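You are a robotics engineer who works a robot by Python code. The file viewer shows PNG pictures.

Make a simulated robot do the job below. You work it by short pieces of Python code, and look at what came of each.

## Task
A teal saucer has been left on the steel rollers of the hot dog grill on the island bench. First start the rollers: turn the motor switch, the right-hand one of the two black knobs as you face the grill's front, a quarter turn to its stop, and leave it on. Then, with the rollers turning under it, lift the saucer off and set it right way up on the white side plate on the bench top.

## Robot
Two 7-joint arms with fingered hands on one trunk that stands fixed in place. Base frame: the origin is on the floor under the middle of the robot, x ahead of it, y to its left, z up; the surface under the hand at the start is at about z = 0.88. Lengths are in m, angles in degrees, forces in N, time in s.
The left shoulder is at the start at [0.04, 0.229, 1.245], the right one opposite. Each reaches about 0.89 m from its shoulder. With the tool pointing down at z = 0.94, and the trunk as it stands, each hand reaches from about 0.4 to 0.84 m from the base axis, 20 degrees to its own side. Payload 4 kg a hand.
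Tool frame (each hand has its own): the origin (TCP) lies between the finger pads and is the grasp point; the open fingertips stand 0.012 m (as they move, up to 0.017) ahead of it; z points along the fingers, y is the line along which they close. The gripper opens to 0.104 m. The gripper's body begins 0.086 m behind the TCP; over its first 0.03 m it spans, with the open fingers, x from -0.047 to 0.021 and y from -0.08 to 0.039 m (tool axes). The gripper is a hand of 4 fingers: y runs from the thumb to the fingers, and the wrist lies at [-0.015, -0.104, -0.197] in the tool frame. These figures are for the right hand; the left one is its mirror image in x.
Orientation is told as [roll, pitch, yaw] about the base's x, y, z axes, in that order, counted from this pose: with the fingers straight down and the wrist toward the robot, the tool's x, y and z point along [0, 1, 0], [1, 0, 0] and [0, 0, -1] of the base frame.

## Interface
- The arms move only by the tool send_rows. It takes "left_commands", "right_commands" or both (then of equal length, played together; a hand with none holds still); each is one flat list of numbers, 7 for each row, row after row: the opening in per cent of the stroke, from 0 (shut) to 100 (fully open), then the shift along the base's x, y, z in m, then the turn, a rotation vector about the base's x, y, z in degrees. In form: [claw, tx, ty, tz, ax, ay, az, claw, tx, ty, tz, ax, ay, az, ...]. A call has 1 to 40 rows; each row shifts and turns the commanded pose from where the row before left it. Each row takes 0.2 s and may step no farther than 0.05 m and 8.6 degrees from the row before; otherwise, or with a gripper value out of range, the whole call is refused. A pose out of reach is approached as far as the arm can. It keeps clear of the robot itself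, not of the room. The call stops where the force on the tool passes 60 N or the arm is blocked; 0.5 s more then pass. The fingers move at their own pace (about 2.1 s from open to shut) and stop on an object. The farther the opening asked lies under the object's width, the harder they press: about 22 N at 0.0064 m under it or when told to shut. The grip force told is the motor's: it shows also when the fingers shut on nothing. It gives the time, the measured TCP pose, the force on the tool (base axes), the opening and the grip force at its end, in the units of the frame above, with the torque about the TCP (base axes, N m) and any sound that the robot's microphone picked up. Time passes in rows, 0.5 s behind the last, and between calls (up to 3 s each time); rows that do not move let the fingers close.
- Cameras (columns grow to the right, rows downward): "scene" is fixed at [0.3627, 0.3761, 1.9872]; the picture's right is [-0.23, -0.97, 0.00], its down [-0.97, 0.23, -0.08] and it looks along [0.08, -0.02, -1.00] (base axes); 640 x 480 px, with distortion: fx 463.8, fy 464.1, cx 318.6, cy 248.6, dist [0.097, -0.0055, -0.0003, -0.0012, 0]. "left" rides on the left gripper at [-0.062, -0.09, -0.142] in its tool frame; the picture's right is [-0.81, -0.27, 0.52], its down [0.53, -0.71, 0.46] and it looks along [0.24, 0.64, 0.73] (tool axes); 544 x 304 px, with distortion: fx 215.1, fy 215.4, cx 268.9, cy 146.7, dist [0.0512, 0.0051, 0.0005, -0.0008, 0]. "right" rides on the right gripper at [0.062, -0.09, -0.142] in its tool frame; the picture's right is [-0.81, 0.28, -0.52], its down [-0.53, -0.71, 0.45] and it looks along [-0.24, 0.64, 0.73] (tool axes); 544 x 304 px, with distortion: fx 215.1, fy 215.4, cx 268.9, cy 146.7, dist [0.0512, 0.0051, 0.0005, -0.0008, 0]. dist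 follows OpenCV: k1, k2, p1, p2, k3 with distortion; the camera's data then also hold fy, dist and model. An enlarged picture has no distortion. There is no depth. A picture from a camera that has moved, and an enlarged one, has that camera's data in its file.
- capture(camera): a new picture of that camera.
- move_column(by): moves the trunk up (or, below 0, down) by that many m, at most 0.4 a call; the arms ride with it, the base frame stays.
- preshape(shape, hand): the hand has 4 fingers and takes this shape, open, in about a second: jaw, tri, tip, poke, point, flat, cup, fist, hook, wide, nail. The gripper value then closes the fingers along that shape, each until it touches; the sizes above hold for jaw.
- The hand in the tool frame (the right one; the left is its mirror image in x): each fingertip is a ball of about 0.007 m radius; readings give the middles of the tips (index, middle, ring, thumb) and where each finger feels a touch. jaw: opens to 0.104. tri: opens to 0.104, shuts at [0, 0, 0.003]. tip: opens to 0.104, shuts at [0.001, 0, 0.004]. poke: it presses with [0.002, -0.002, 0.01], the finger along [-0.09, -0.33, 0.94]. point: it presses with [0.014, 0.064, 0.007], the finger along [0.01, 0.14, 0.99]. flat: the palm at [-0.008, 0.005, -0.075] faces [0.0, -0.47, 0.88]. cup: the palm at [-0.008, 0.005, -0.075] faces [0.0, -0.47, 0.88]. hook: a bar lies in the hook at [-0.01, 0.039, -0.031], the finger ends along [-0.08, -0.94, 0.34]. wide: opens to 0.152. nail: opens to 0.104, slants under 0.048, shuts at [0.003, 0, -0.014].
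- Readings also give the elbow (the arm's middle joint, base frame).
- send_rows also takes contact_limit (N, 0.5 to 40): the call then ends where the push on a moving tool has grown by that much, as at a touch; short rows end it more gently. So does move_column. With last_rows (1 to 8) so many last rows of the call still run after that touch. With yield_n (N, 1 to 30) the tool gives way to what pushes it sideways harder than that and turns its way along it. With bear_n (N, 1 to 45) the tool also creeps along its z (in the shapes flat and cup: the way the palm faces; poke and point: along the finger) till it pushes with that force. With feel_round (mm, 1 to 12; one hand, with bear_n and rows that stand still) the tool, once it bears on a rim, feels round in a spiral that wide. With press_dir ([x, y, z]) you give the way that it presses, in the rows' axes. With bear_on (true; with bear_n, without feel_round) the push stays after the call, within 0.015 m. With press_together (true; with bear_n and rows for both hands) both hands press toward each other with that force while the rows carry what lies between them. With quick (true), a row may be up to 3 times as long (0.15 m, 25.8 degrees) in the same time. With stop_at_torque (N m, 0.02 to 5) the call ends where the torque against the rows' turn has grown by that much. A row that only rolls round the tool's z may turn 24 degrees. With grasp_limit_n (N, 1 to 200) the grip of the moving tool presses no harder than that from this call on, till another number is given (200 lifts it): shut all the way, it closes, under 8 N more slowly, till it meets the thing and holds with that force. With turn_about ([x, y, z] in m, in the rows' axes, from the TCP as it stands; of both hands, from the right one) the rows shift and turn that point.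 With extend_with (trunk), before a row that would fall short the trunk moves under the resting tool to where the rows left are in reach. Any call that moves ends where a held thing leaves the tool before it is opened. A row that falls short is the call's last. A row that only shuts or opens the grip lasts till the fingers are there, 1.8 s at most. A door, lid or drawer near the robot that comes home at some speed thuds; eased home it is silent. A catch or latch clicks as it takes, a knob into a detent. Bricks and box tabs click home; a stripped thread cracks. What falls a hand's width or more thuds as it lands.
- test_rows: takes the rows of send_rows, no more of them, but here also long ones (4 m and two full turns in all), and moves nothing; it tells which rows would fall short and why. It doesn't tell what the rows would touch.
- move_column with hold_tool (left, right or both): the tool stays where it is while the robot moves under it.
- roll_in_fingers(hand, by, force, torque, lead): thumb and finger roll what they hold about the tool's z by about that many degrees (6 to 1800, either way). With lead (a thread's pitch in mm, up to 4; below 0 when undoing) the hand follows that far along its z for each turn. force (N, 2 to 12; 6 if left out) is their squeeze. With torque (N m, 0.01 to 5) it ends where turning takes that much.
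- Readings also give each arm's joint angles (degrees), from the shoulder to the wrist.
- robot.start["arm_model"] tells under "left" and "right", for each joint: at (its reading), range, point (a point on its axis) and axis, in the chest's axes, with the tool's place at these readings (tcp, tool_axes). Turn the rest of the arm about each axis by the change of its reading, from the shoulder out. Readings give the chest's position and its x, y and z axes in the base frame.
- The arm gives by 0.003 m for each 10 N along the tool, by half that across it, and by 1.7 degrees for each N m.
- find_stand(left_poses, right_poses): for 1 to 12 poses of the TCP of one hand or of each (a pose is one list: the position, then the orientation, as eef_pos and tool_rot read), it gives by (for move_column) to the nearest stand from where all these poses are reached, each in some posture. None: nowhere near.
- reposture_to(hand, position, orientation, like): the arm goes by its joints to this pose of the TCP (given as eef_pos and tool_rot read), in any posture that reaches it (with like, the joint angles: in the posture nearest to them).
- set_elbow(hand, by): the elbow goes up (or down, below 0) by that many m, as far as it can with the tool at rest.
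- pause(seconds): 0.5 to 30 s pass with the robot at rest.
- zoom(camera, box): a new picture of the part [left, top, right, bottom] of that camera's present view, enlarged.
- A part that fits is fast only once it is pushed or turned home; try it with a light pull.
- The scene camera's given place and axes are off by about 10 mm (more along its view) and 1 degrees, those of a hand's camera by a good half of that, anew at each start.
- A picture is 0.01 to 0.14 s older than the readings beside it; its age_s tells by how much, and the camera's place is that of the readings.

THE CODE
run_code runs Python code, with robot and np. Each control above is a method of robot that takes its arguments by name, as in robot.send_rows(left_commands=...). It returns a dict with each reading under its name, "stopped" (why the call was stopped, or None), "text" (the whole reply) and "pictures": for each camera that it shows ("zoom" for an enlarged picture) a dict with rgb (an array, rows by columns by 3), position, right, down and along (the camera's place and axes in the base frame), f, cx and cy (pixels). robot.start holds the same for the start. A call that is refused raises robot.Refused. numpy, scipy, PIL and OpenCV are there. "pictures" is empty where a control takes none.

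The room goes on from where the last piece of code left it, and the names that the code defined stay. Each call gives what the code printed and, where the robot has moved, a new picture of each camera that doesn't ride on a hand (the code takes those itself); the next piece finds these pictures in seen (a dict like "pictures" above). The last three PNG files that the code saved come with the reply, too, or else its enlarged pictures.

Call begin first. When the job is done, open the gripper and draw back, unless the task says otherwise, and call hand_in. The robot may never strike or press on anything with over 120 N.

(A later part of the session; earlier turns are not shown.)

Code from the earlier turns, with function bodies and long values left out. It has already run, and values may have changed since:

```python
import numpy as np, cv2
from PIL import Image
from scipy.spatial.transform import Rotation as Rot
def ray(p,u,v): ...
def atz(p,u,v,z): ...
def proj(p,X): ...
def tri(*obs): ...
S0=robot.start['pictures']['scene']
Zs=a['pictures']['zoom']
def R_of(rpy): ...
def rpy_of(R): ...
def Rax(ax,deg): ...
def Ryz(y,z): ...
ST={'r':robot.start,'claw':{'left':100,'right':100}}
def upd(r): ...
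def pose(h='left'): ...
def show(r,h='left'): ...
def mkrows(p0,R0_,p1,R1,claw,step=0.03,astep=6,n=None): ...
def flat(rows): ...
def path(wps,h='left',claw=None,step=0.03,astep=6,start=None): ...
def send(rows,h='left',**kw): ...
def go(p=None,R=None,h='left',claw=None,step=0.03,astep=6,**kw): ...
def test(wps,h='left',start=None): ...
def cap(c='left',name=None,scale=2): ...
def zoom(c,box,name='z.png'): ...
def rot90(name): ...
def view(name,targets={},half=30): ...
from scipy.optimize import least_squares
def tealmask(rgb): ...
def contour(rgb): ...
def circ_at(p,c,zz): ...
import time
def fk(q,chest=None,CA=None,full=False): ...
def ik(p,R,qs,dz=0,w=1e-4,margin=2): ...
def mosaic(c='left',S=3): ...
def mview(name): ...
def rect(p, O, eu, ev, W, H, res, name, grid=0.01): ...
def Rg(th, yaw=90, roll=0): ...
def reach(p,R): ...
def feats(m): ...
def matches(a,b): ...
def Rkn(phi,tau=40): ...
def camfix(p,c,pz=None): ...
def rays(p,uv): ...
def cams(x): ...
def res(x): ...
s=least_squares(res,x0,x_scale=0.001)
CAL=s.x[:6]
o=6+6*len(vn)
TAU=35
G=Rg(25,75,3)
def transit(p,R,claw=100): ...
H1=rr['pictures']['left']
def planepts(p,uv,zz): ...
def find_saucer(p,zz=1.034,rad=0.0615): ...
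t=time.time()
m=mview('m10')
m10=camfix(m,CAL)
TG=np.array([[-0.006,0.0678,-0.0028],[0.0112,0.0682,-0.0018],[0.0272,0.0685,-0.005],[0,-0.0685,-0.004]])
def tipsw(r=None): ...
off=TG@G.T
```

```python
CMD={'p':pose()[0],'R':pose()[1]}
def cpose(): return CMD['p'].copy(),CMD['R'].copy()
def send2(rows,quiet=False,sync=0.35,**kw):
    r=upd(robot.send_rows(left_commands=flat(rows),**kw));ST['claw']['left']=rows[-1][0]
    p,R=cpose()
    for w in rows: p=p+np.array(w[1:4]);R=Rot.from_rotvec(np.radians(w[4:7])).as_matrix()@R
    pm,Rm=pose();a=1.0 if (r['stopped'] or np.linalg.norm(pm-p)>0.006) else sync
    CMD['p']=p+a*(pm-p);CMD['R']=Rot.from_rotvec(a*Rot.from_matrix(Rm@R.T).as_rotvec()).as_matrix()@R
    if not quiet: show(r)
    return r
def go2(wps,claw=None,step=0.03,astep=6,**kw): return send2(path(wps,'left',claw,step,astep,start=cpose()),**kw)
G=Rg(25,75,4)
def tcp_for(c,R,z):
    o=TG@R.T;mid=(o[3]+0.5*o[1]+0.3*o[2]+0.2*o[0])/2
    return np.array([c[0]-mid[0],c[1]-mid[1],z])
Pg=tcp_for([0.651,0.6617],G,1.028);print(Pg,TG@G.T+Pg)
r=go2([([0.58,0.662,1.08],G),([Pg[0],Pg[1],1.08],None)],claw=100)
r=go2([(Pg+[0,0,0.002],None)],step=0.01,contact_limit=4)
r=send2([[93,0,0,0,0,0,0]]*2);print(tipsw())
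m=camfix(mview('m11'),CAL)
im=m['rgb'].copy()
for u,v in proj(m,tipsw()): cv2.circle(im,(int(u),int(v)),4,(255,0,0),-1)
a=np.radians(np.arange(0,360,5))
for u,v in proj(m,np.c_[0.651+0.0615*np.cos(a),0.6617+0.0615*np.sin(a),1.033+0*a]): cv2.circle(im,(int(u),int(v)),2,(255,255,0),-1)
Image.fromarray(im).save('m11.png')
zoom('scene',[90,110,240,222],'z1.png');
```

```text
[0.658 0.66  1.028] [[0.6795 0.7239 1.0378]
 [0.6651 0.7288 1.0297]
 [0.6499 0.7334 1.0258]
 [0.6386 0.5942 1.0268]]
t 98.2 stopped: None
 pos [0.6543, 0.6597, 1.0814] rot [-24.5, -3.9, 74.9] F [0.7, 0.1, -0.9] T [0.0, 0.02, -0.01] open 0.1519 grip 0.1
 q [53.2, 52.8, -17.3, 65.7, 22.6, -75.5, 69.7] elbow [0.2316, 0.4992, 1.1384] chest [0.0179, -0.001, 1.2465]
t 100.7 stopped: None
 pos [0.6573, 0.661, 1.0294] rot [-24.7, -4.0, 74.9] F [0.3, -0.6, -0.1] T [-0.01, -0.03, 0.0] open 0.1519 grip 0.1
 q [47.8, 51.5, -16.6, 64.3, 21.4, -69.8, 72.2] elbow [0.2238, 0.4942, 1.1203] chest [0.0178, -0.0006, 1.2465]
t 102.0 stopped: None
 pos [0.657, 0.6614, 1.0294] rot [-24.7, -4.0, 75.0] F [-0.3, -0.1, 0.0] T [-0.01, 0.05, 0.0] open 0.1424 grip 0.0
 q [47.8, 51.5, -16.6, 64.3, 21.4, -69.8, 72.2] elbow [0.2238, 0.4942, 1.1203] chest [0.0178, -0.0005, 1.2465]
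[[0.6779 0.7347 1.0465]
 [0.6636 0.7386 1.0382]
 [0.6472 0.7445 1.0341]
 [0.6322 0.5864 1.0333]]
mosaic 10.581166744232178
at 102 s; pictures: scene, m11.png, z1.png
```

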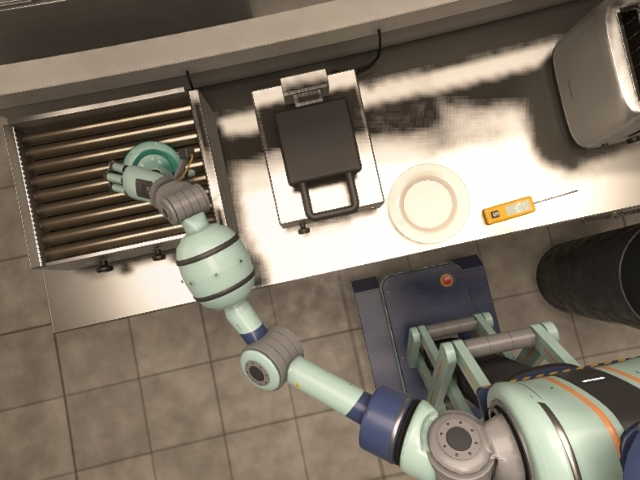

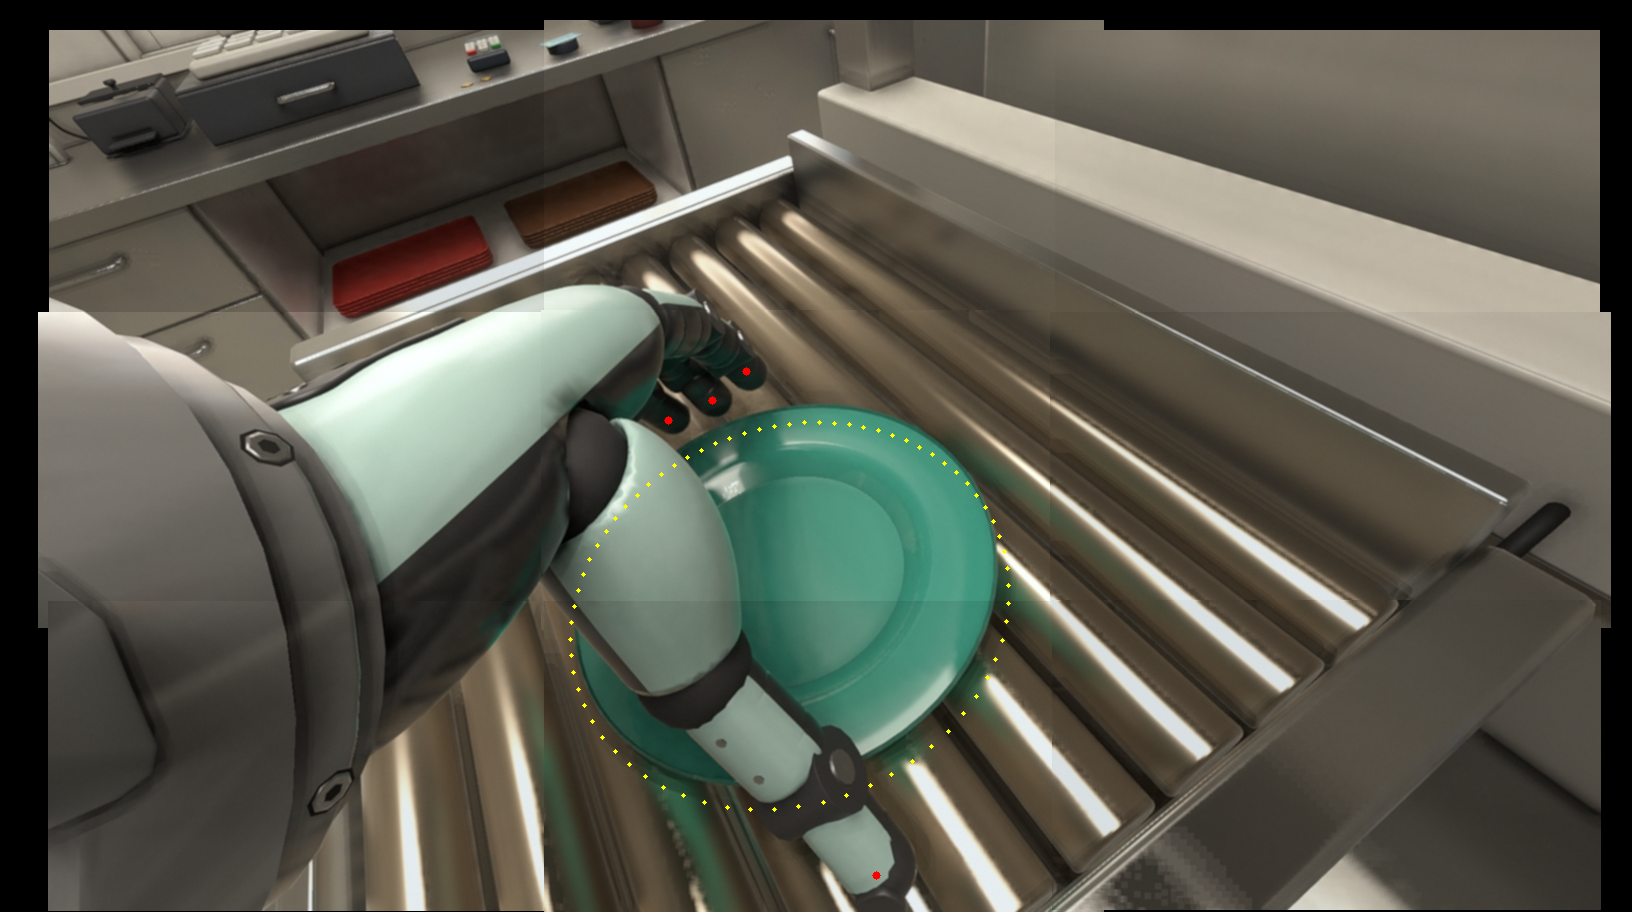

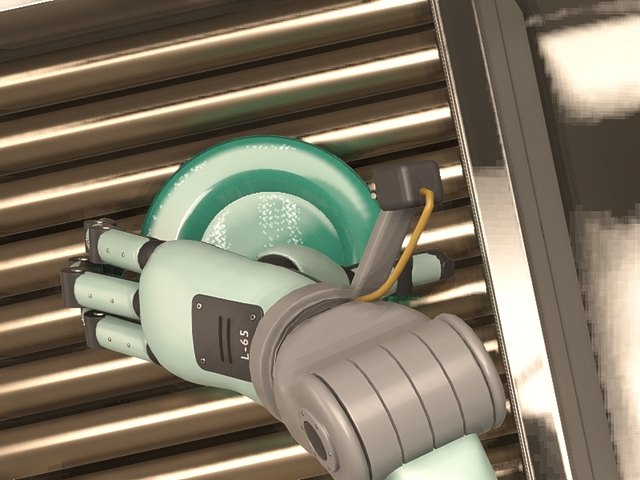

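```python
m11=camfix(mosaic(),CAL)
for zz in (1.025,1.03,1.033,1.036,1.04): print(zz,find_saucer(m11,zz))
a=rect(m10,[0.82,0.78,1.017],[0,-1,0],[-1,0,0],0.25,0.28,0.0004,None)
b=rect(m11,[0.82,0.78,1.017],[0,-1,0],[-1,0,0],0.25,0.28,0.0004,None)
Image.fromarray(np.hstack([a,b])).save('r1.png')
r=send2([[100,0,0,0,0,0,0]]*2,quiet=True)
r=go2([([0.658,0.66,1.08],None),([0.58,0.665,1.095],None)],step=0.02)
Zs2=zoom('scene',[110,125,220,215],'z1.png')
print(find_saucer(Zs),find_saucer(Zs2))
H2=cap('left','h1.png');H2['pose']=pose();print(find_saucer(camfix(H2,CAL)))
```

```text
1.025 (array([0.6606, 0.6767]), np.float64(0.3794642857142857), np.float64(0.06184795095782742))
1.03 (array([0.6573, 0.6726]), np.float64(0.41964285714285715), np.float64(0.0614661063325142))
1.033 (array([0.6551, 0.6689]), np.float64(0.49107142857142855), np.float64(0.061820731974884545))
1.036 (array([0.6529, 0.667 ]), np.float64(0.5044642857142857), np.float64(0.06155265238962006))
1.04 (array([0.6502, 0.6651]), np.float64(0.4732142857142857), np.float64(0.06140915258094048))
t 104.9 stopped: None
 pos [0.5791, 0.6655, 1.094] rot [-24.8, -4.2, 74.9] F [0.0, 0.1, -1.4] T [-0.01, 0.0, 0.01] open 0.152 grip 0.1
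 q [35.3, 65.0, -7.8, 84.3, 32.2, -79.9, 76.0] elbow [0.1486, 0.5389, 1.1379] chest [0.016, 0.0004, 1.2434]
(array([0.6664, 0.648 ]), np.float64(0.9956331877729258), np.float64(0.06160837226813054)) (array([0.6706, 0.6544]), np.float64(0.45145631067961167), np.float64(0.06074007267946429))
(array([0.655 , 0.6683]), np.float64(0.8561643835616438), np.float64(0.06180708751374795))
at 105 s; pictures: scene, r1.png, z1.png, h1.png
```

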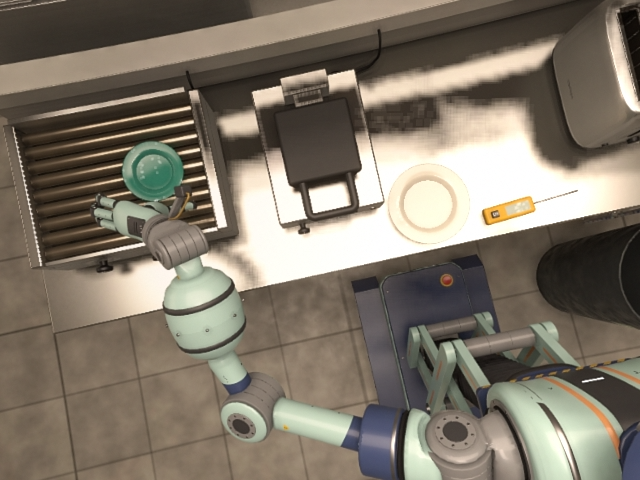

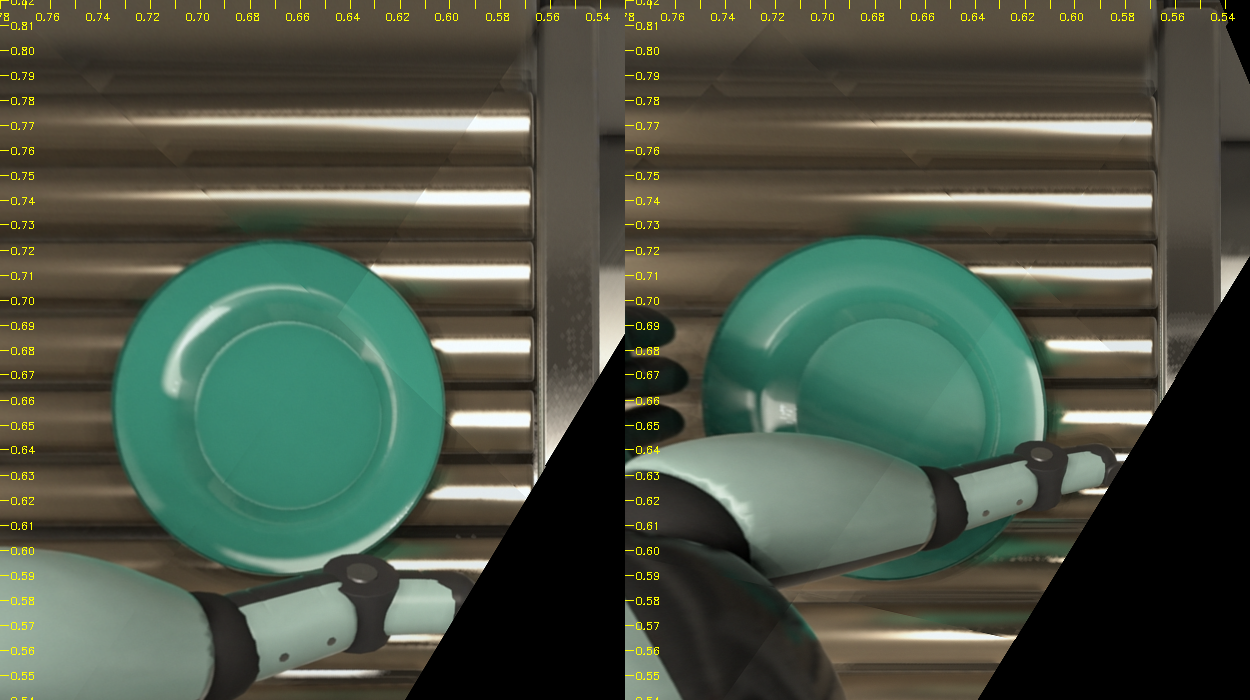

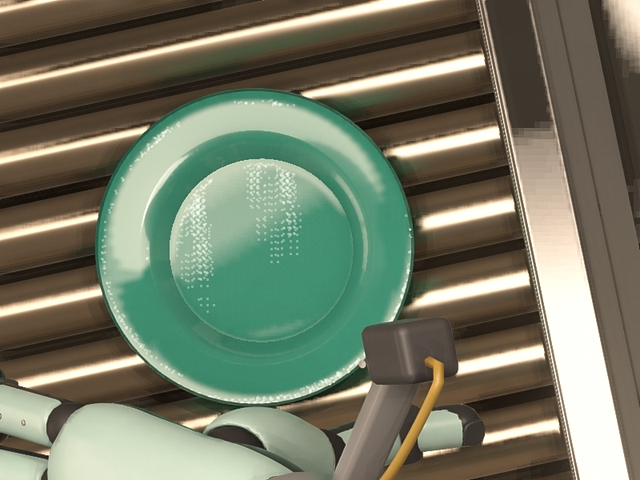

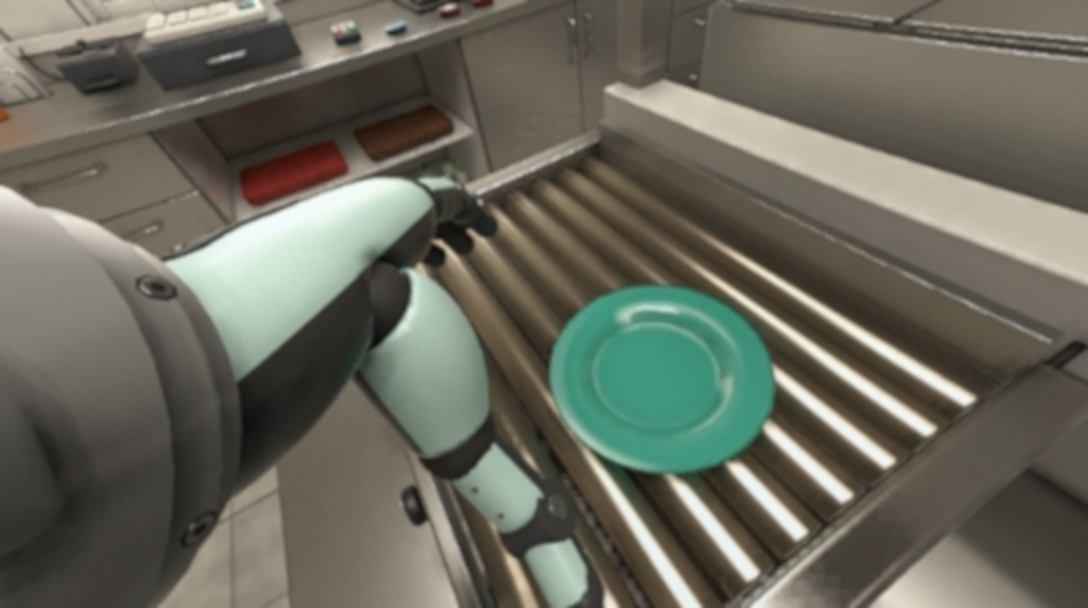

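```python
for yaw in (10,30,45,60,75):
    print(yaw,end=' ')
    test([([0.55,0.55,1.12],None),([0.48,0.30,1.12],Rg(25,(75+yaw)/2,4)),([0.48,0.085,1.08],Rg(25,yaw,4)),([0.48,0.085,0.90],None)])
```

```text
10 18 every row is in reach
left fingertips at the last pose, as now bent (base frame): [[0.561, 0.099, 0.921], [0.56, 0.114, 0.913], [0.557, 0.131, 0.91], [0.397, 0.076, 0.91]]
30 18 every row is in reach
left fingertips at the last pose, as now bent (base frame): [[0.551, 0.126, 0.921], [0.545, 0.139, 0.913], [0.537, 0.154, 0.91], [0.405, 0.048, 0.91]]
45 18 every row is in reach
left fingertips at the last pose, as now bent (base frame): [[0.538, 0.142, 0.921], [0.529, 0.154, 0.913], [0.517, 0.166, 0.91], [0.417, 0.029, 0.91]]
60 18 every row is in reach
left fingertips at the last pose, as now bent (base frame): [[0.521, 0.155, 0.921], [0.509, 0.164, 0.913], [0.494, 0.172, 0.91], [0.434, 0.014, 0.91]]
75 18 left hand would fall short: row 13, 14, 15 (row 13: joint 6, 7 at its end (1 is at the shoulder); short by 0.02 m and 0.0 degrees; the last pose is in reach with the trunk moved by -0.05 m; with extend_with the robot looks for a place from which the rows are in reach)
left fingertips at the last pose, as now bent (base frame): [[0.502, 0.163, 0.921], [0.488, 0.168, 0.913], [0.471, 0.173, 0.91], [0.454, 0.004, 0.91]]
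at 105 s; pictures: scene
```

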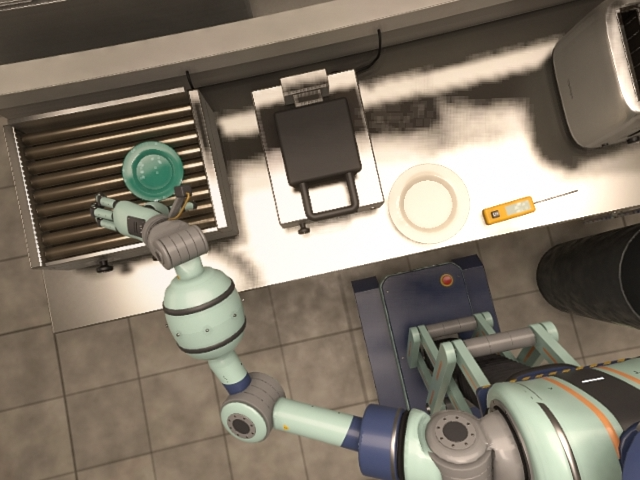

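```python
GP=Rg(25,25,4)
r=go2([([0.55,0.55,1.13],None),([0.46,0.30,1.13],Rg(25,45,4)),([0.45,0.15,1.08],GP)],step=0.04)
m12=camfix(mview('m12'),CAL)
r=go2([([0.45,0.13,0.97],GP)],step=0.02,contact_limit=8)
m13=camfix(mview('m13'),CAL)
```

```text
t 108.8 stopped: None
 pos [0.4519, 0.1512, 1.0791] rot [-25.2, -3.9, 25.5] F [0.3, 0.1, -0.5] T [0.03, 0.01, 0.01] open 0.152 grip 0.0
 q [45.4, 44.4, -40.9, 146.2, 32.6, -107.3, 96.9] elbow [0.2427, 0.457, 1.0847] chest [0.0176, 0.0007, 1.2471]
mosaic 10.434539556503296
t 114.3 stopped: None
 pos [0.4507, 0.1296, 0.9717] rot [-25.2, -3.8, 25.2] F [-0.1, -0.6, 0.3] T [-0.02, -0.02, -0.01] open 0.152 grip 0.0
 q [32.4, 44.6, -52.4, 141.3, 12.5, -94.0, 98.6] elbow [0.1985, 0.4532, 1.0335] chest [0.0172, 0.0004, 1.2472]
mosaic 10.714558839797974
at 114 s; pictures: scene, m12.png, m13.png
```

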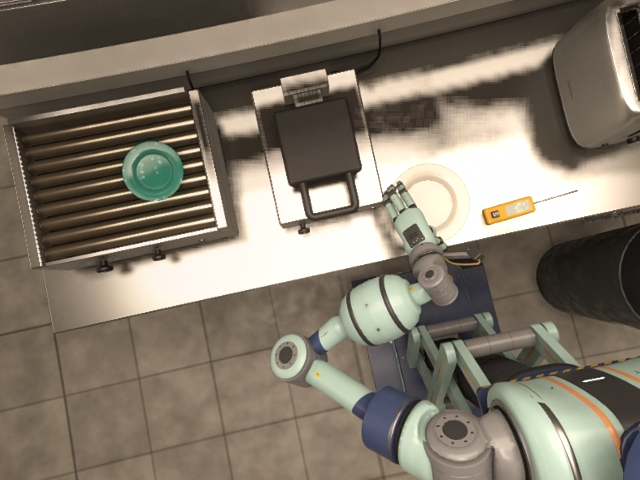

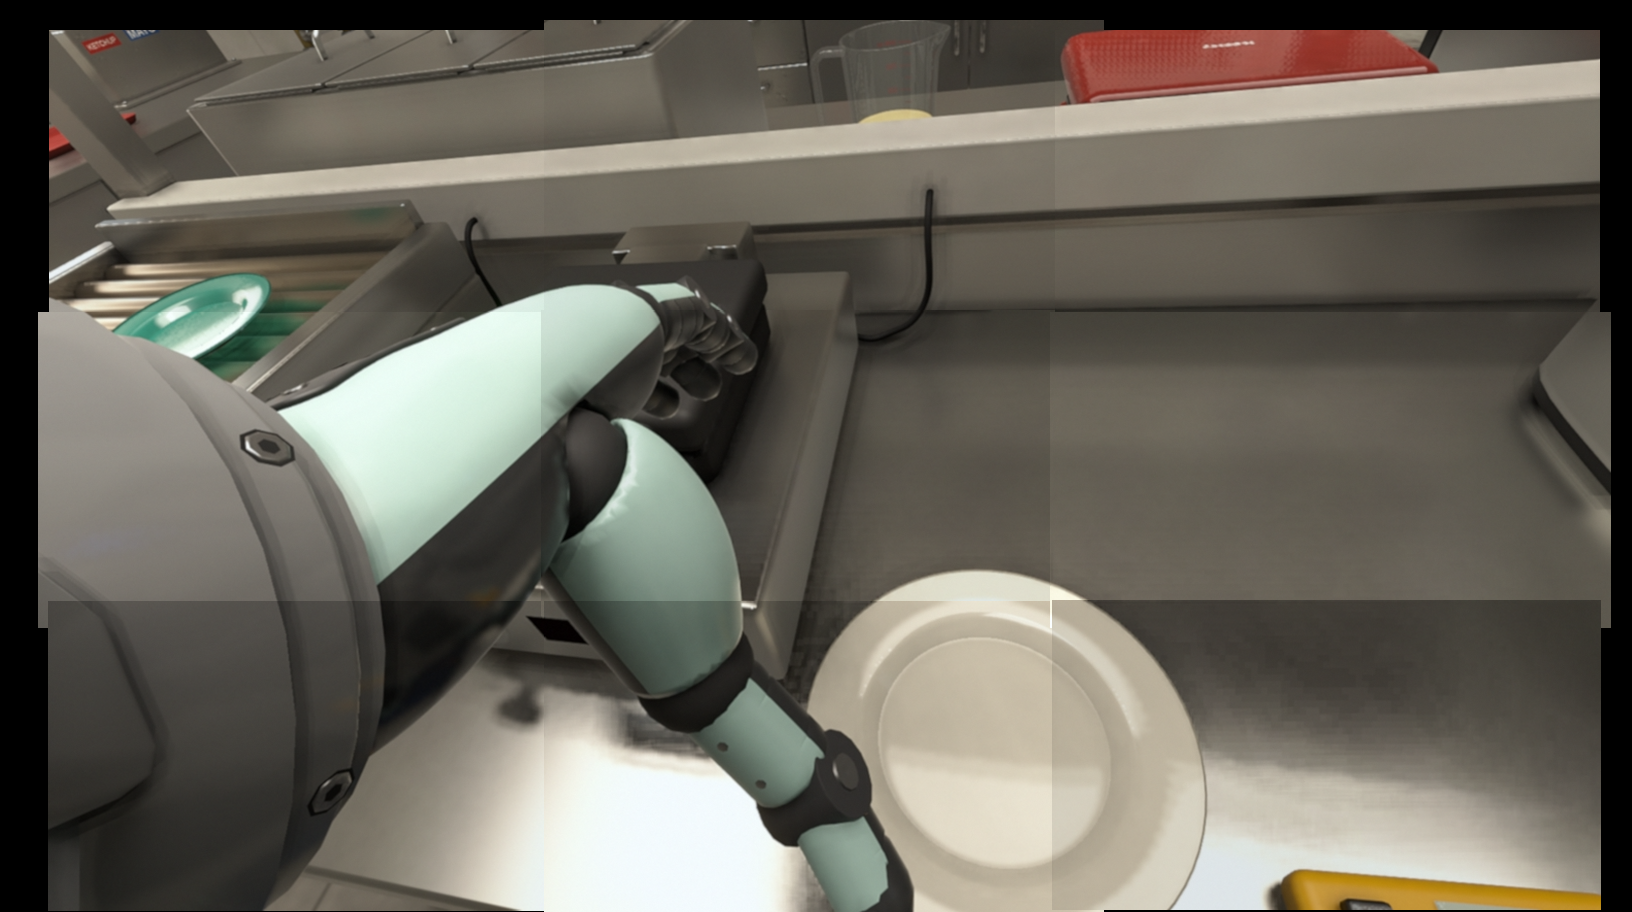

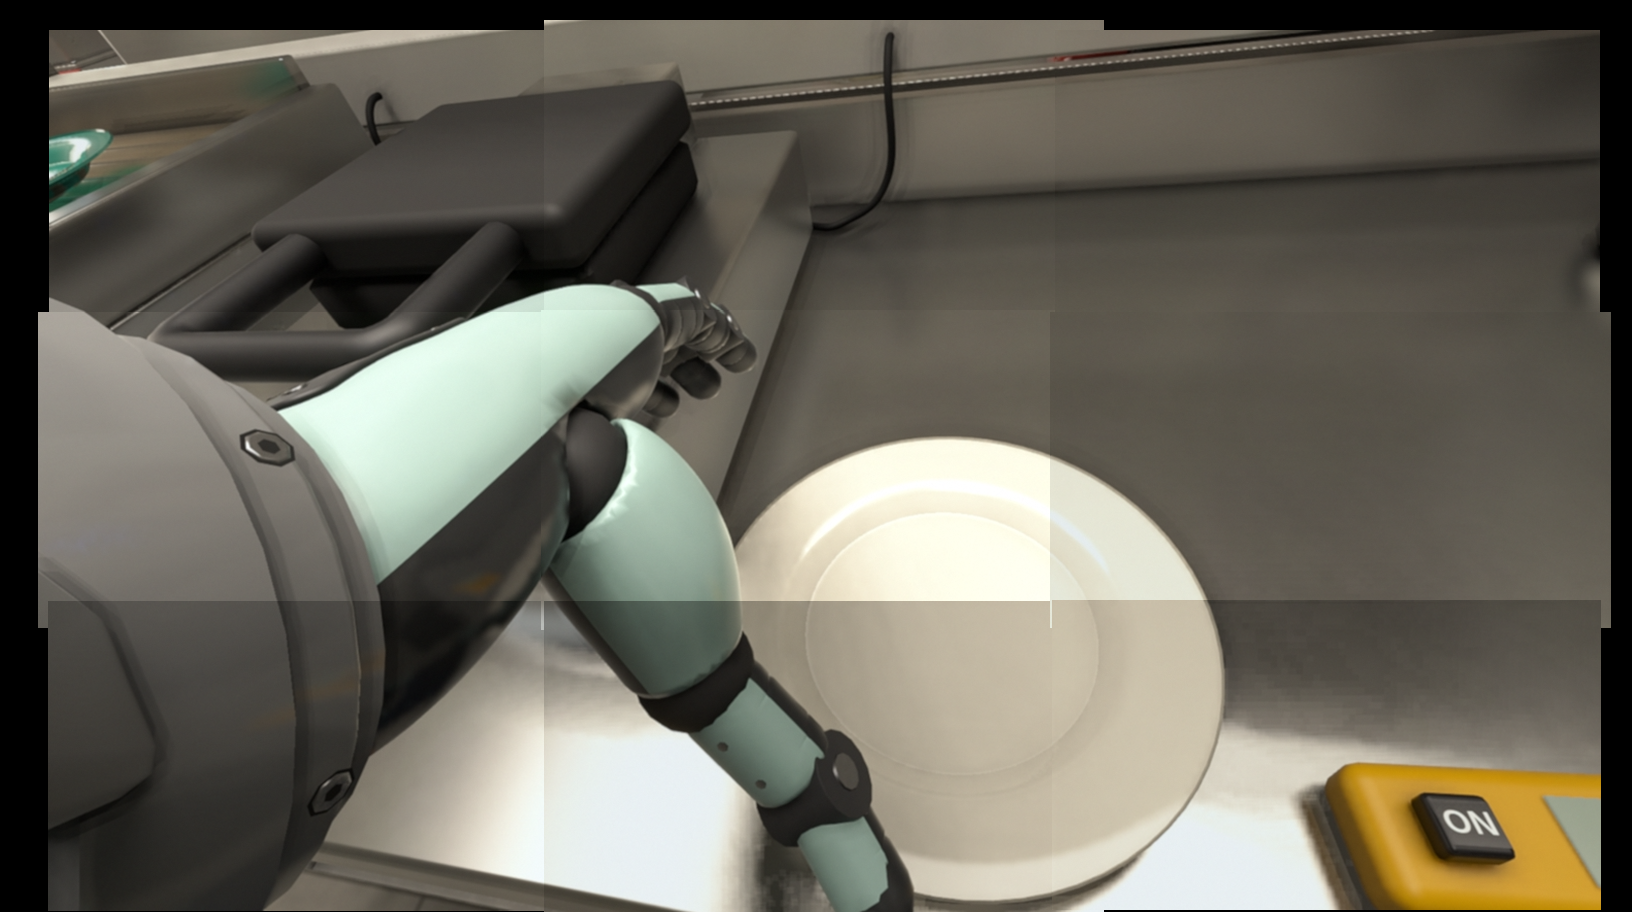

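```python
def fit3(obs):
    def f(x): return np.concatenate([np.linalg.norm(planepts(p,c,x[2])[:,:2]-x[:2],axis=1)-x[3] for p,c in obs])
    s=least_squares(f,[0.48,0.085,0.89,0.07],x_scale=0.01);return s.x,np.sqrt(np.mean(s.fun**2))
print('rim',fit3([(m12,[(810,700),(850,620),(910,580),(975,569),(1050,585),(1130,637),(1185,715),(1207,800),(1195,880)]),(m13,[(738,540),(790,486),(860,449),(945,436),(1050,455),(1130,502),(1195,578),(1224,680),(1205,775),(1150,848),(1080,887),(990,902)])]))
print('floor',fit3([(m12,[(879,735),(900,672),(975,637),(1050,659),(1098,715),(1110,770),(1085,840),(1015,867),(930,843),(888,785)]),(m13,[(805,635),(830,565),(880,526),(945,512),(1020,529),(1080,585),(1099,650),(1070,728),(965,774),(880,755),(820,697)])]))
r=go2([([0.45,0.15,1.10],None),([0.44,0.35,1.13],Rg(30,50,4)),([0.44,0.62,1.11],Rg(40,85,0))],step=0.04)
wps=[([0.43,0.7215,1.0],Rkn(-25,TAU)),([0.445,0.7215,0.968],Rkn(-45,TAU))]
test(wps+[([0.486,0.7215,0.9395],None),(None,Rkn(0,TAU)),(None,Rkn(55,TAU))]);
```

```text
rim (array([0.4792, 0.0899, 0.9053, 0.0932]), np.float64(0.0011178018946246926))
floor (array([0.4792, 0.0893, 0.8943, 0.056 ]), np.float64(0.0007277699777170002))
t 116.5 stopped: None
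 pos [0.4527, 0.171, 1.1019] rot [-25.6, -3.3, 28.2] F [0.5, -0.7, 1.0] T [0.03, 0.03, 0.0] open 0.152 grip 0.0
 q [50.1, 48.3, -39.6, 146.2, 39.4, -107.8, 100.2] elbow [0.2433, 0.4719, 1.1098] chest [0.0166, -0.0013, 1.2471]
29 left hand would fall short: row 1, 2, 3, 4 (row 1: joint 4 at its end (1 is at the shoulder); short by 0.047 m and 6.0 degrees; another posture of the arm reaches the last pose; with extend_with the robot looks for a place from which the rows are in reach)
left fingertips at the last pose, as now bent (base frame): [[0.477, 0.758, 1.016], [0.468, 0.77, 1.009], [0.455, 0.78, 1.002], [0.471, 0.667, 0.877]]
at 117 s; pictures: scene
```

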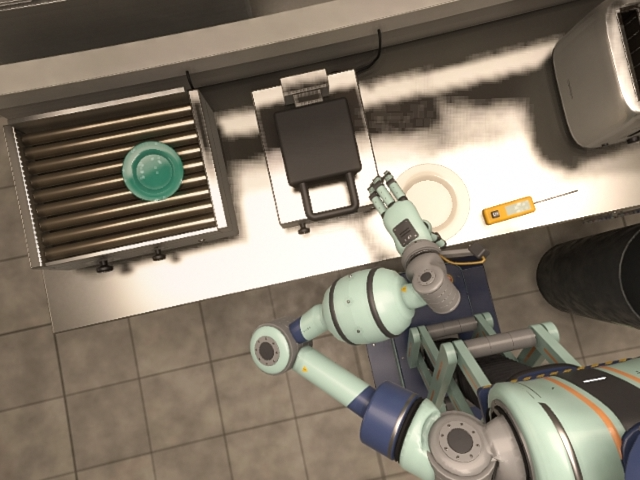

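```python
print(ST['r']['text'][-700:])
test([([0.53,0.25,1.13],Rg(25,35,4)),([0.53,0.45,1.14],Rg(28,60,4)),([0.47,0.64,1.11],Rg(40,85,0)),([0.43,0.7215,1.06],Rkn(-20,TAU))]);
```

```text
12 m and 1.0 degrees)
right_eef_pos: [0.3593, -0.2416, 1.2983]
right_tool_rot: [-0.1, 0.0, -0.1]
right_wrist_force: [-0.5, -0.1, -0.7]
right_ft_torque: [0.01, 0.0, -0.02]
right_opening: 0.1036
right_grip_force: 0.0
right_shape: jaw
right_fingertips: [[0.0059, 0.0576, 0.0026], [-0.0117, 0.0597, 0.0045], [-0.0277, 0.0594, -0.0004], [0.0002, -0.0593, 0.0014]]
right_joint angles: [126.3, 65.5, -72.1, 133.1, -79.0, 102.6, -111.3]
right_elbow: [0.1718, -0.5277, 1.3562]
left joints allow a turn about the tool's z of: [0.0, -60.0]
trunk travel left (down, up): [-0.451, 0.056]
chest position: [0.0166, -0.0013, 1.2471]
chest axes: [[0.9999, 0.0, -0.0135], [0.0, 1.0, 0.0003], [0.0135, -0.0003, 0.9999]]
17 every row is in reach
left fingertips at the last pose, as now bent (base frame): [[0.421, 0.803, 1.047], [0.412, 0.8, 1.033], [0.399, 0.796, 1.022], [0.416, 0.646, 1.098]]
at 117 s; pictures: scene
```

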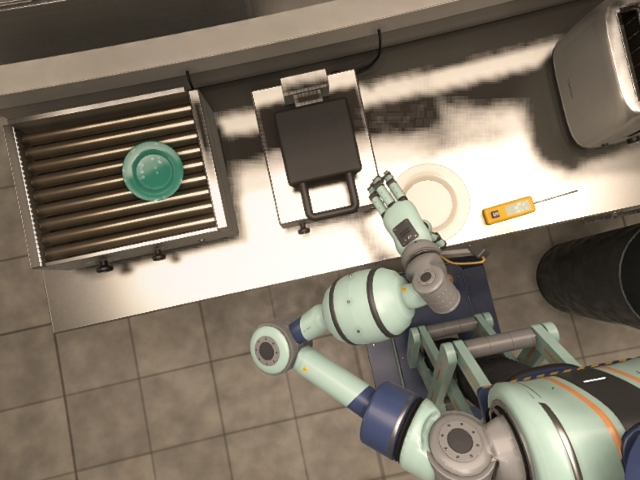

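```python
print([l for l in ST['r']['text'].split('\n') if 'short' in l])
r=go2([([0.53,0.25,1.13],Rg(25,35,4)),([0.53,0.45,1.14],Rg(28,60,4)),([0.47,0.64,1.11],Rg(40,85,0)),([0.43,0.7215,1.06],Rkn(-20,TAU))],step=0.04)
print([l for l in r['text'].split('\n') if 'short' in l])
r=go2([([0.44,0.7215,0.975],Rkn(-45,TAU))],claw=32,step=0.015,astep=4)
r=send2([[32,0,0,0,0,0,0]]*3);print(r['left_fingertips'])
test([([0.486,0.7215,0.9395],None),(None,Rkn(0,TAU)),(None,Rkn(58,TAU))])
m14=camfix(mview('m14'),CAL)
im=m14['rgb'].copy()
for u,v in proj(m14,np.vstack([tipsw(),s.x[o:o+18].reshape(-1,3)])): cv2.circle(im,(int(u),int(v)),3,(255,0,0),-1)
Image.fromarray(im).save('m14.png')
```

```text
['left hand out of reach, approached as far as the arm can: row 5 (row 5: joint 4 at its end (1 is at the shoulder); short by 0.012 m and 1.0 degrees)']
t 121.7 stopped: None
 pos [0.4285, 0.723, 1.0617] rot [-54.8, 19.7, 89.7] F [-0.4, 0.1, -0.3] T [0.02, 0.0, 0.0] open 0.152 grip 0.1
 q [37.3, 113.6, -68.1, 98.6, 55.5, -16.3, 146.5] elbow [-0.0199, 0.5554, 1.3425] chest [0.0172, -0.0008, 1.2468]
[]
t 124.2 stopped: None
 pos [0.4374, 0.721, 0.9766] rot [-54.9, 44.2, 90.5] F [0.1, -0.4, 0.0] T [-0.01, -0.01, 0.03] open 0.0492 grip 0.1
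 q [45.8, 101.5, -79.3, 80.0, 134.7, -20.7, 79.2] elbow [0.0168, 0.5719, 1.2773] chest [0.017, -0.0009, 1.2468]
t 125.0 stopped: None
 pos [0.4377, 0.7211, 0.9761] rot [-54.9, 44.2, 90.5] F [0.5, 0.1, 0.0] T [-0.03, -0.01, 0.05] open 0.049 grip 0.0
 q [45.8, 101.4, -79.4, 80.0, 134.7, -20.7, 79.2] elbow [0.0152, 0.5715, 1.2763] chest [0.0171, -0.0007, 1.2468]
[[-0.006, 0.0301, 0.0042], [0.0102, 0.0308, 0.0041], [0.0266, 0.0315, -0.001], [-0.001, -0.0331, 0.0029]]
15 left hand would fall short: row 7, 8, 9, 10, 11, 12, 13, 14, 15 (row 7: joint 7 at its end (1 is at the shoulder); short by 0.001 m and 3.0 degrees; another posture of the arm reaches the last pose; with extend_with the robot looks for a place from which the rows are in reach)
left fingertips at the last pose, as now bent (base frame): [[0.495, 0.736, 0.968], [0.485, 0.748, 0.96], [0.472, 0.757, 0.955], [0.491, 0.705, 0.912]]
mosaic 8.451863765716553
at 125 s; pictures: scene, m14.png
```

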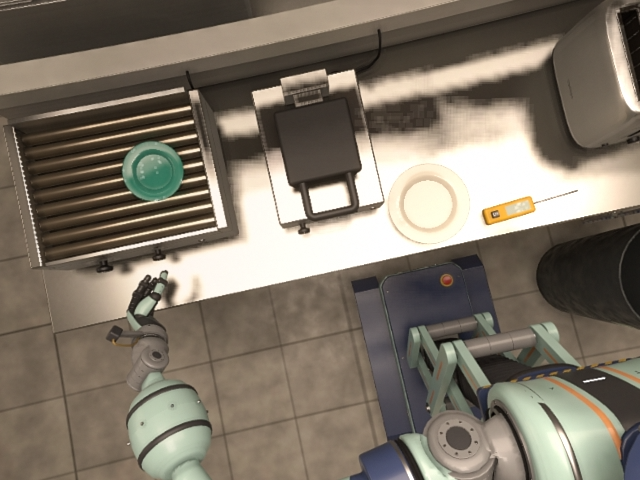

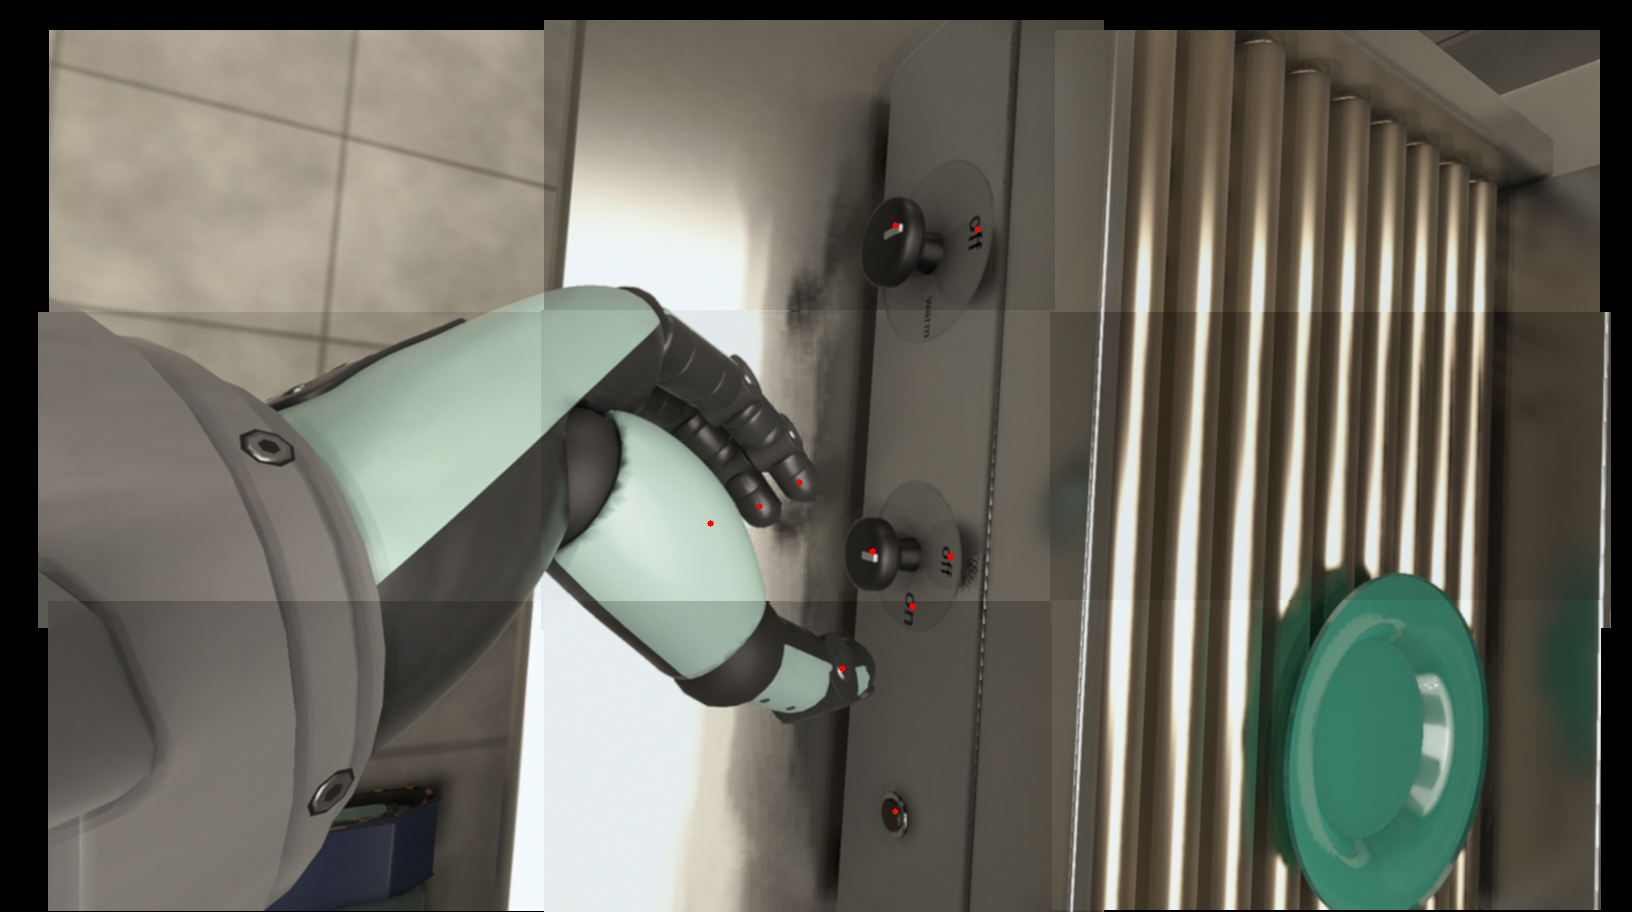

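```python
r=go2([([0.39,0.7215,1.01],None)])
r=upd(robot.set_elbow(hand='left',by=-0.26));show(r);print(r['text'][-300:])
CMD['p'],CMD['R']=pose()
test([([0.44,0.7215,0.975],Rkn(-45,TAU)),([0.486,0.7215,0.9395],None),(None,Rkn(0,TAU)),(None,Rkn(58,TAU))]);
```

```text
t 125.9 stopped: None
 pos [0.3893, 0.719, 1.0096] rot [-55.4, 44.8, 90.0] F [0.4, 0.6, 0.2] T [0.0, 0.0, 0.01] open 0.049 grip 0.0
 q [51.0, 110.5, -84.3, 86.9, 139.7, -22.5, 74.2] elbow [-0.029, 0.5623, 1.3074] chest [0.0169, 0.0001, 1.247]
t 129.7 stopped: None
 pos [0.3899, 0.7217, 1.0107] rot [-55.3, 44.7, 89.9] F [-0.6, 0.2, 0.6] T [0.04, 0.01, 0.03] open 0.049 grip 0.0
 q [163.6, 131.0, -121.9, 86.7, 65.2, -78.5, 89.1] elbow [-0.0048, 0.5052, 1.0425] chest [0.0168, 0.0008, 1.2464]
2, -0.0593, 0.0014]]
right_joint angles: [126.2, 65.2, -71.7, 132.7, -78.9, 102.9, -111.4]
right_elbow: [0.1708, -0.5293, 1.3531]
trunk travel left (down, up): [-0.451, 0.056]
chest position: [0.0168, 0.0008, 1.2464]
chest axes: [[0.9999, 0.0001, -0.0136], [-0.0001, 1.0, 0.0], [0.0136, 0.0, 0.9999]]
17 left hand would fall short: row 10, 11, 12, 13, 14, 15, 16, 17 (row 10: joint 3, 7 at its end (1 is at the shoulder); short by 0.001 m and 8.0 degrees; another posture of the arm reaches the last pose; with extend_with the robot looks for a place from which the rows are in reach)
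left fingertips at the last pose, as now bent (base frame): [[0.493, 0.735, 0.968], [0.484, 0.747, 0.961], [0.471, 0.757, 0.955], [0.49, 0.704, 0.911]]
at 130 s; pictures: scene
```

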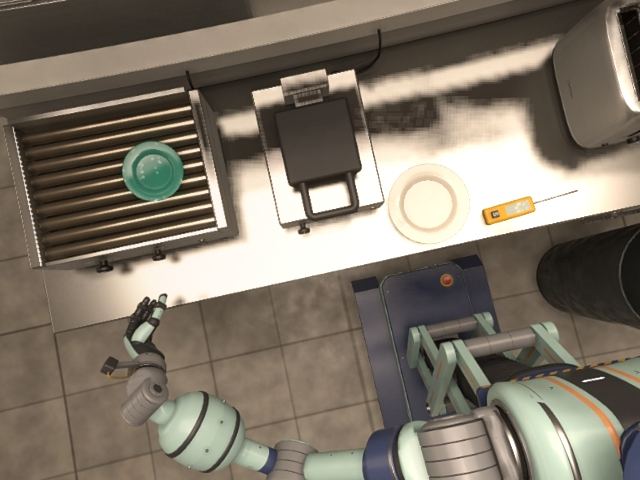

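```python
Pf=np.array([0.37,0.72,1.17]);Rf=Rkn(-35,TAU)
test([(Pf,Rf)])
r=go2([(Pf,Rf)])
qn=np.array(r['left_joint angles'])
qt,e1,e2=ik(Pf-[0.015,0,-0.005],Rf,np.array([-10,60,45,95,55,-75,100.]),w=2e-3);print(qt,e1,e2)
for a in np.linspace(0,1,9):
    p,R,pts=fk(qn+(qt-qn)*a,full=True);print(round(a,2),p,'elbow',pts[3],'wrist',pts[5])
```

```text
4 every row is in reach
left fingertips at the last pose, as now bent (base frame): [[0.377, 0.747, 1.155], [0.368, 0.739, 1.143], [0.355, 0.733, 1.134], [0.374, 0.692, 1.188]]
t 132.0 stopped: None
 pos [0.3707, 0.7187, 1.1703] rot [-54.7, 35.1, 90.4] F [-0.1, 0.0, 0.2] T [0.01, 0.01, 0.03] open 0.049 grip 0.1
 q [145.4, 117.6, -102.8, 95.5, 71.5, -84.3, 98.4] elbow [-0.029, 0.5509, 1.1315] chest [0.0163, 0.0001, 1.2441]
[-12.3459  59.0759  68.9227  95.5462  61.1763 -95.9003  93.2816] 9.938981244608384e-06 0.0015393010728061232
0.0 [0.354  0.7194 1.1754] elbow [-0.0305  0.548   1.1309] wrist [0.1827 0.6913 1.3165]
0.12 [0.3389 0.733  1.2678] elbow [-0.0371  0.5625  1.195 ] wrist [0.1736 0.6712 1.4053]
0.25 [0.3656 0.7068 1.3425] elbow [-0.0142  0.5706  1.2449] wrist [0.1987 0.6321 1.4714]
0.38 [0.4116 0.6614 1.3813] elbow [0.0261 0.5736 1.2692] wrist [0.2377 0.593  1.5043]
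0.5 [0.4546 0.6198 1.3829] elbow [0.0685 0.5731 1.2636] wrist [0.2738 0.5703 1.505 ]
0.62 [0.4798 0.6006 1.3543] elbow [0.0978 0.5696 1.2314] wrist [0.2959 0.5735 1.4787]
0.75 [0.4781 0.6137 1.303 ] elbow [0.1021 0.5633 1.1822] wrist [0.2949 0.6022 1.4308]
0.88 [0.4395 0.6573 1.2374] elbow [0.0751 0.5536 1.1306] wrist [0.26   0.647  1.3704]
1.0 [0.3533 0.7186 1.1741] elbow [0.0176 0.5391 1.0929] wrist [0.1831 0.6909 1.3166]
at 132 s; pictures: scene
```

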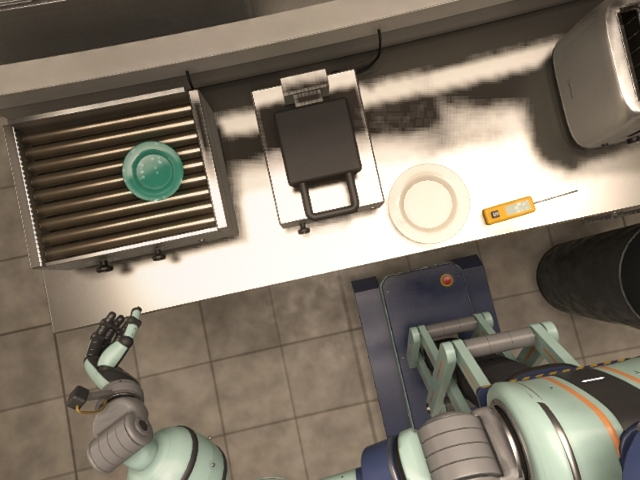

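```python
try:
    r=upd(robot.reposture_to(hand='left',position=[float(x) for x in Pf],orientation=[float(x) for x in rpy_of(Rf)],like=[float(x) for x in qt]));show(r)
    CMD['p'],CMD['R']=pose()
except robot.Refused as e: print('refused',e)
test([([0.40,0.7215,1.02],Rkn(-45,TAU)),([0.486,0.7215,0.9395],None),(None,Rkn(0,TAU)),(None,Rkn(58,TAU))]);
```

```text
t 138.9 stopped: None
 pos [0.3702, 0.7194, 1.1703] rot [-54.9, 34.8, 90.1] F [0.0, -0.6, 0.5] T [0.0, 0.01, -0.01] open 0.049 grip 0.1
 q [-17.0, 59.5, 70.5, 95.7, 63.5, -92.6, 94.4] elbow [0.0041, 0.5389, 1.0971] chest [0.0157, 0.0011, 1.2449]
20 every row is in reach
left fingertips at the last pose, as now bent (base frame): [[0.493, 0.736, 0.967], [0.483, 0.749, 0.96], [0.471, 0.758, 0.955], [0.489, 0.706, 0.91]]
at 139 s; pictures: scene
```

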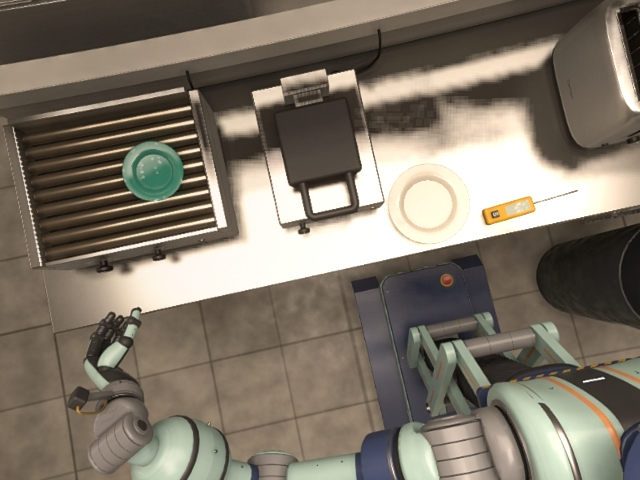

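```python
KC=np.array([0.4862,0.7215,0.9395])
def knob_pose(phi,back=0.0):
    return KC+Rax([1,0,0],phi)@np.array([-0.002-back,0,0.003]),Rkn(phi,TAU)
PH0=-42
r=go2([([0.41,0.7215,1.02],Rkn(PH0,TAU)),knob_pose(PH0,0.05)[0:2]][0:1]+[(knob_pose(PH0,0.045)[0]+[0,0,0.01],None)],claw=30)
r=go2([knob_pose(PH0,0.02)],step=0.008,contact_limit=4)
m=camfix(mview('m15'),CAL)
im=m['rgb'].copy()
for u,v in proj(m,np.vstack([tipsw(),s.x[o:o+18].reshape(-1,3)])): cv2.circle(im,(int(u),int(v)),2,(255,0,0),-1)
a=np.radians(np.arange(0,360,15))
for u,v in proj(m,KC+np.c_[0*a,0.0135*np.cos(a),0.0135*np.sin(a)]): cv2.circle(im,(int(u),int(v)),1,(255,255,0),-1)
Image.fromarray(im[380:780,600:1100]).resize((1250,1000),Image.BICUBIC).save('m15.png')
```

```text
t 141.1 stopped: None
 pos [0.439, 0.7238, 0.9519] rot [-55.0, 41.9, 89.9] F [0.0, 0.7, 0.3] T [-0.01, 0.02, 0.0] open 0.0451 grip 0.0
 q [-10.4, 49.4, 44.7, 78.6, 62.2, -66.9, 86.8] elbow [0.0246, 0.508, 1.0383] chest [0.0169, 0.0005, 1.2472]
t 142.6 stopped: None
 pos [0.463, 0.7247, 0.9402] rot [-54.9, 41.9, 90.0] F [0.0, 0.4, 0.0] T [-0.03, -0.01, -0.04] open 0.0451 grip 0.0
 q [-5.4, 50.4, 39.3, 74.3, 61.1, -64.6, 86.7] elbow [0.0436, 0.5067, 1.0421] chest [0.0169, 0.0003, 1.2472]
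mosaic 11.53218388557434
at 143 s; pictures: scene, m15.png
```

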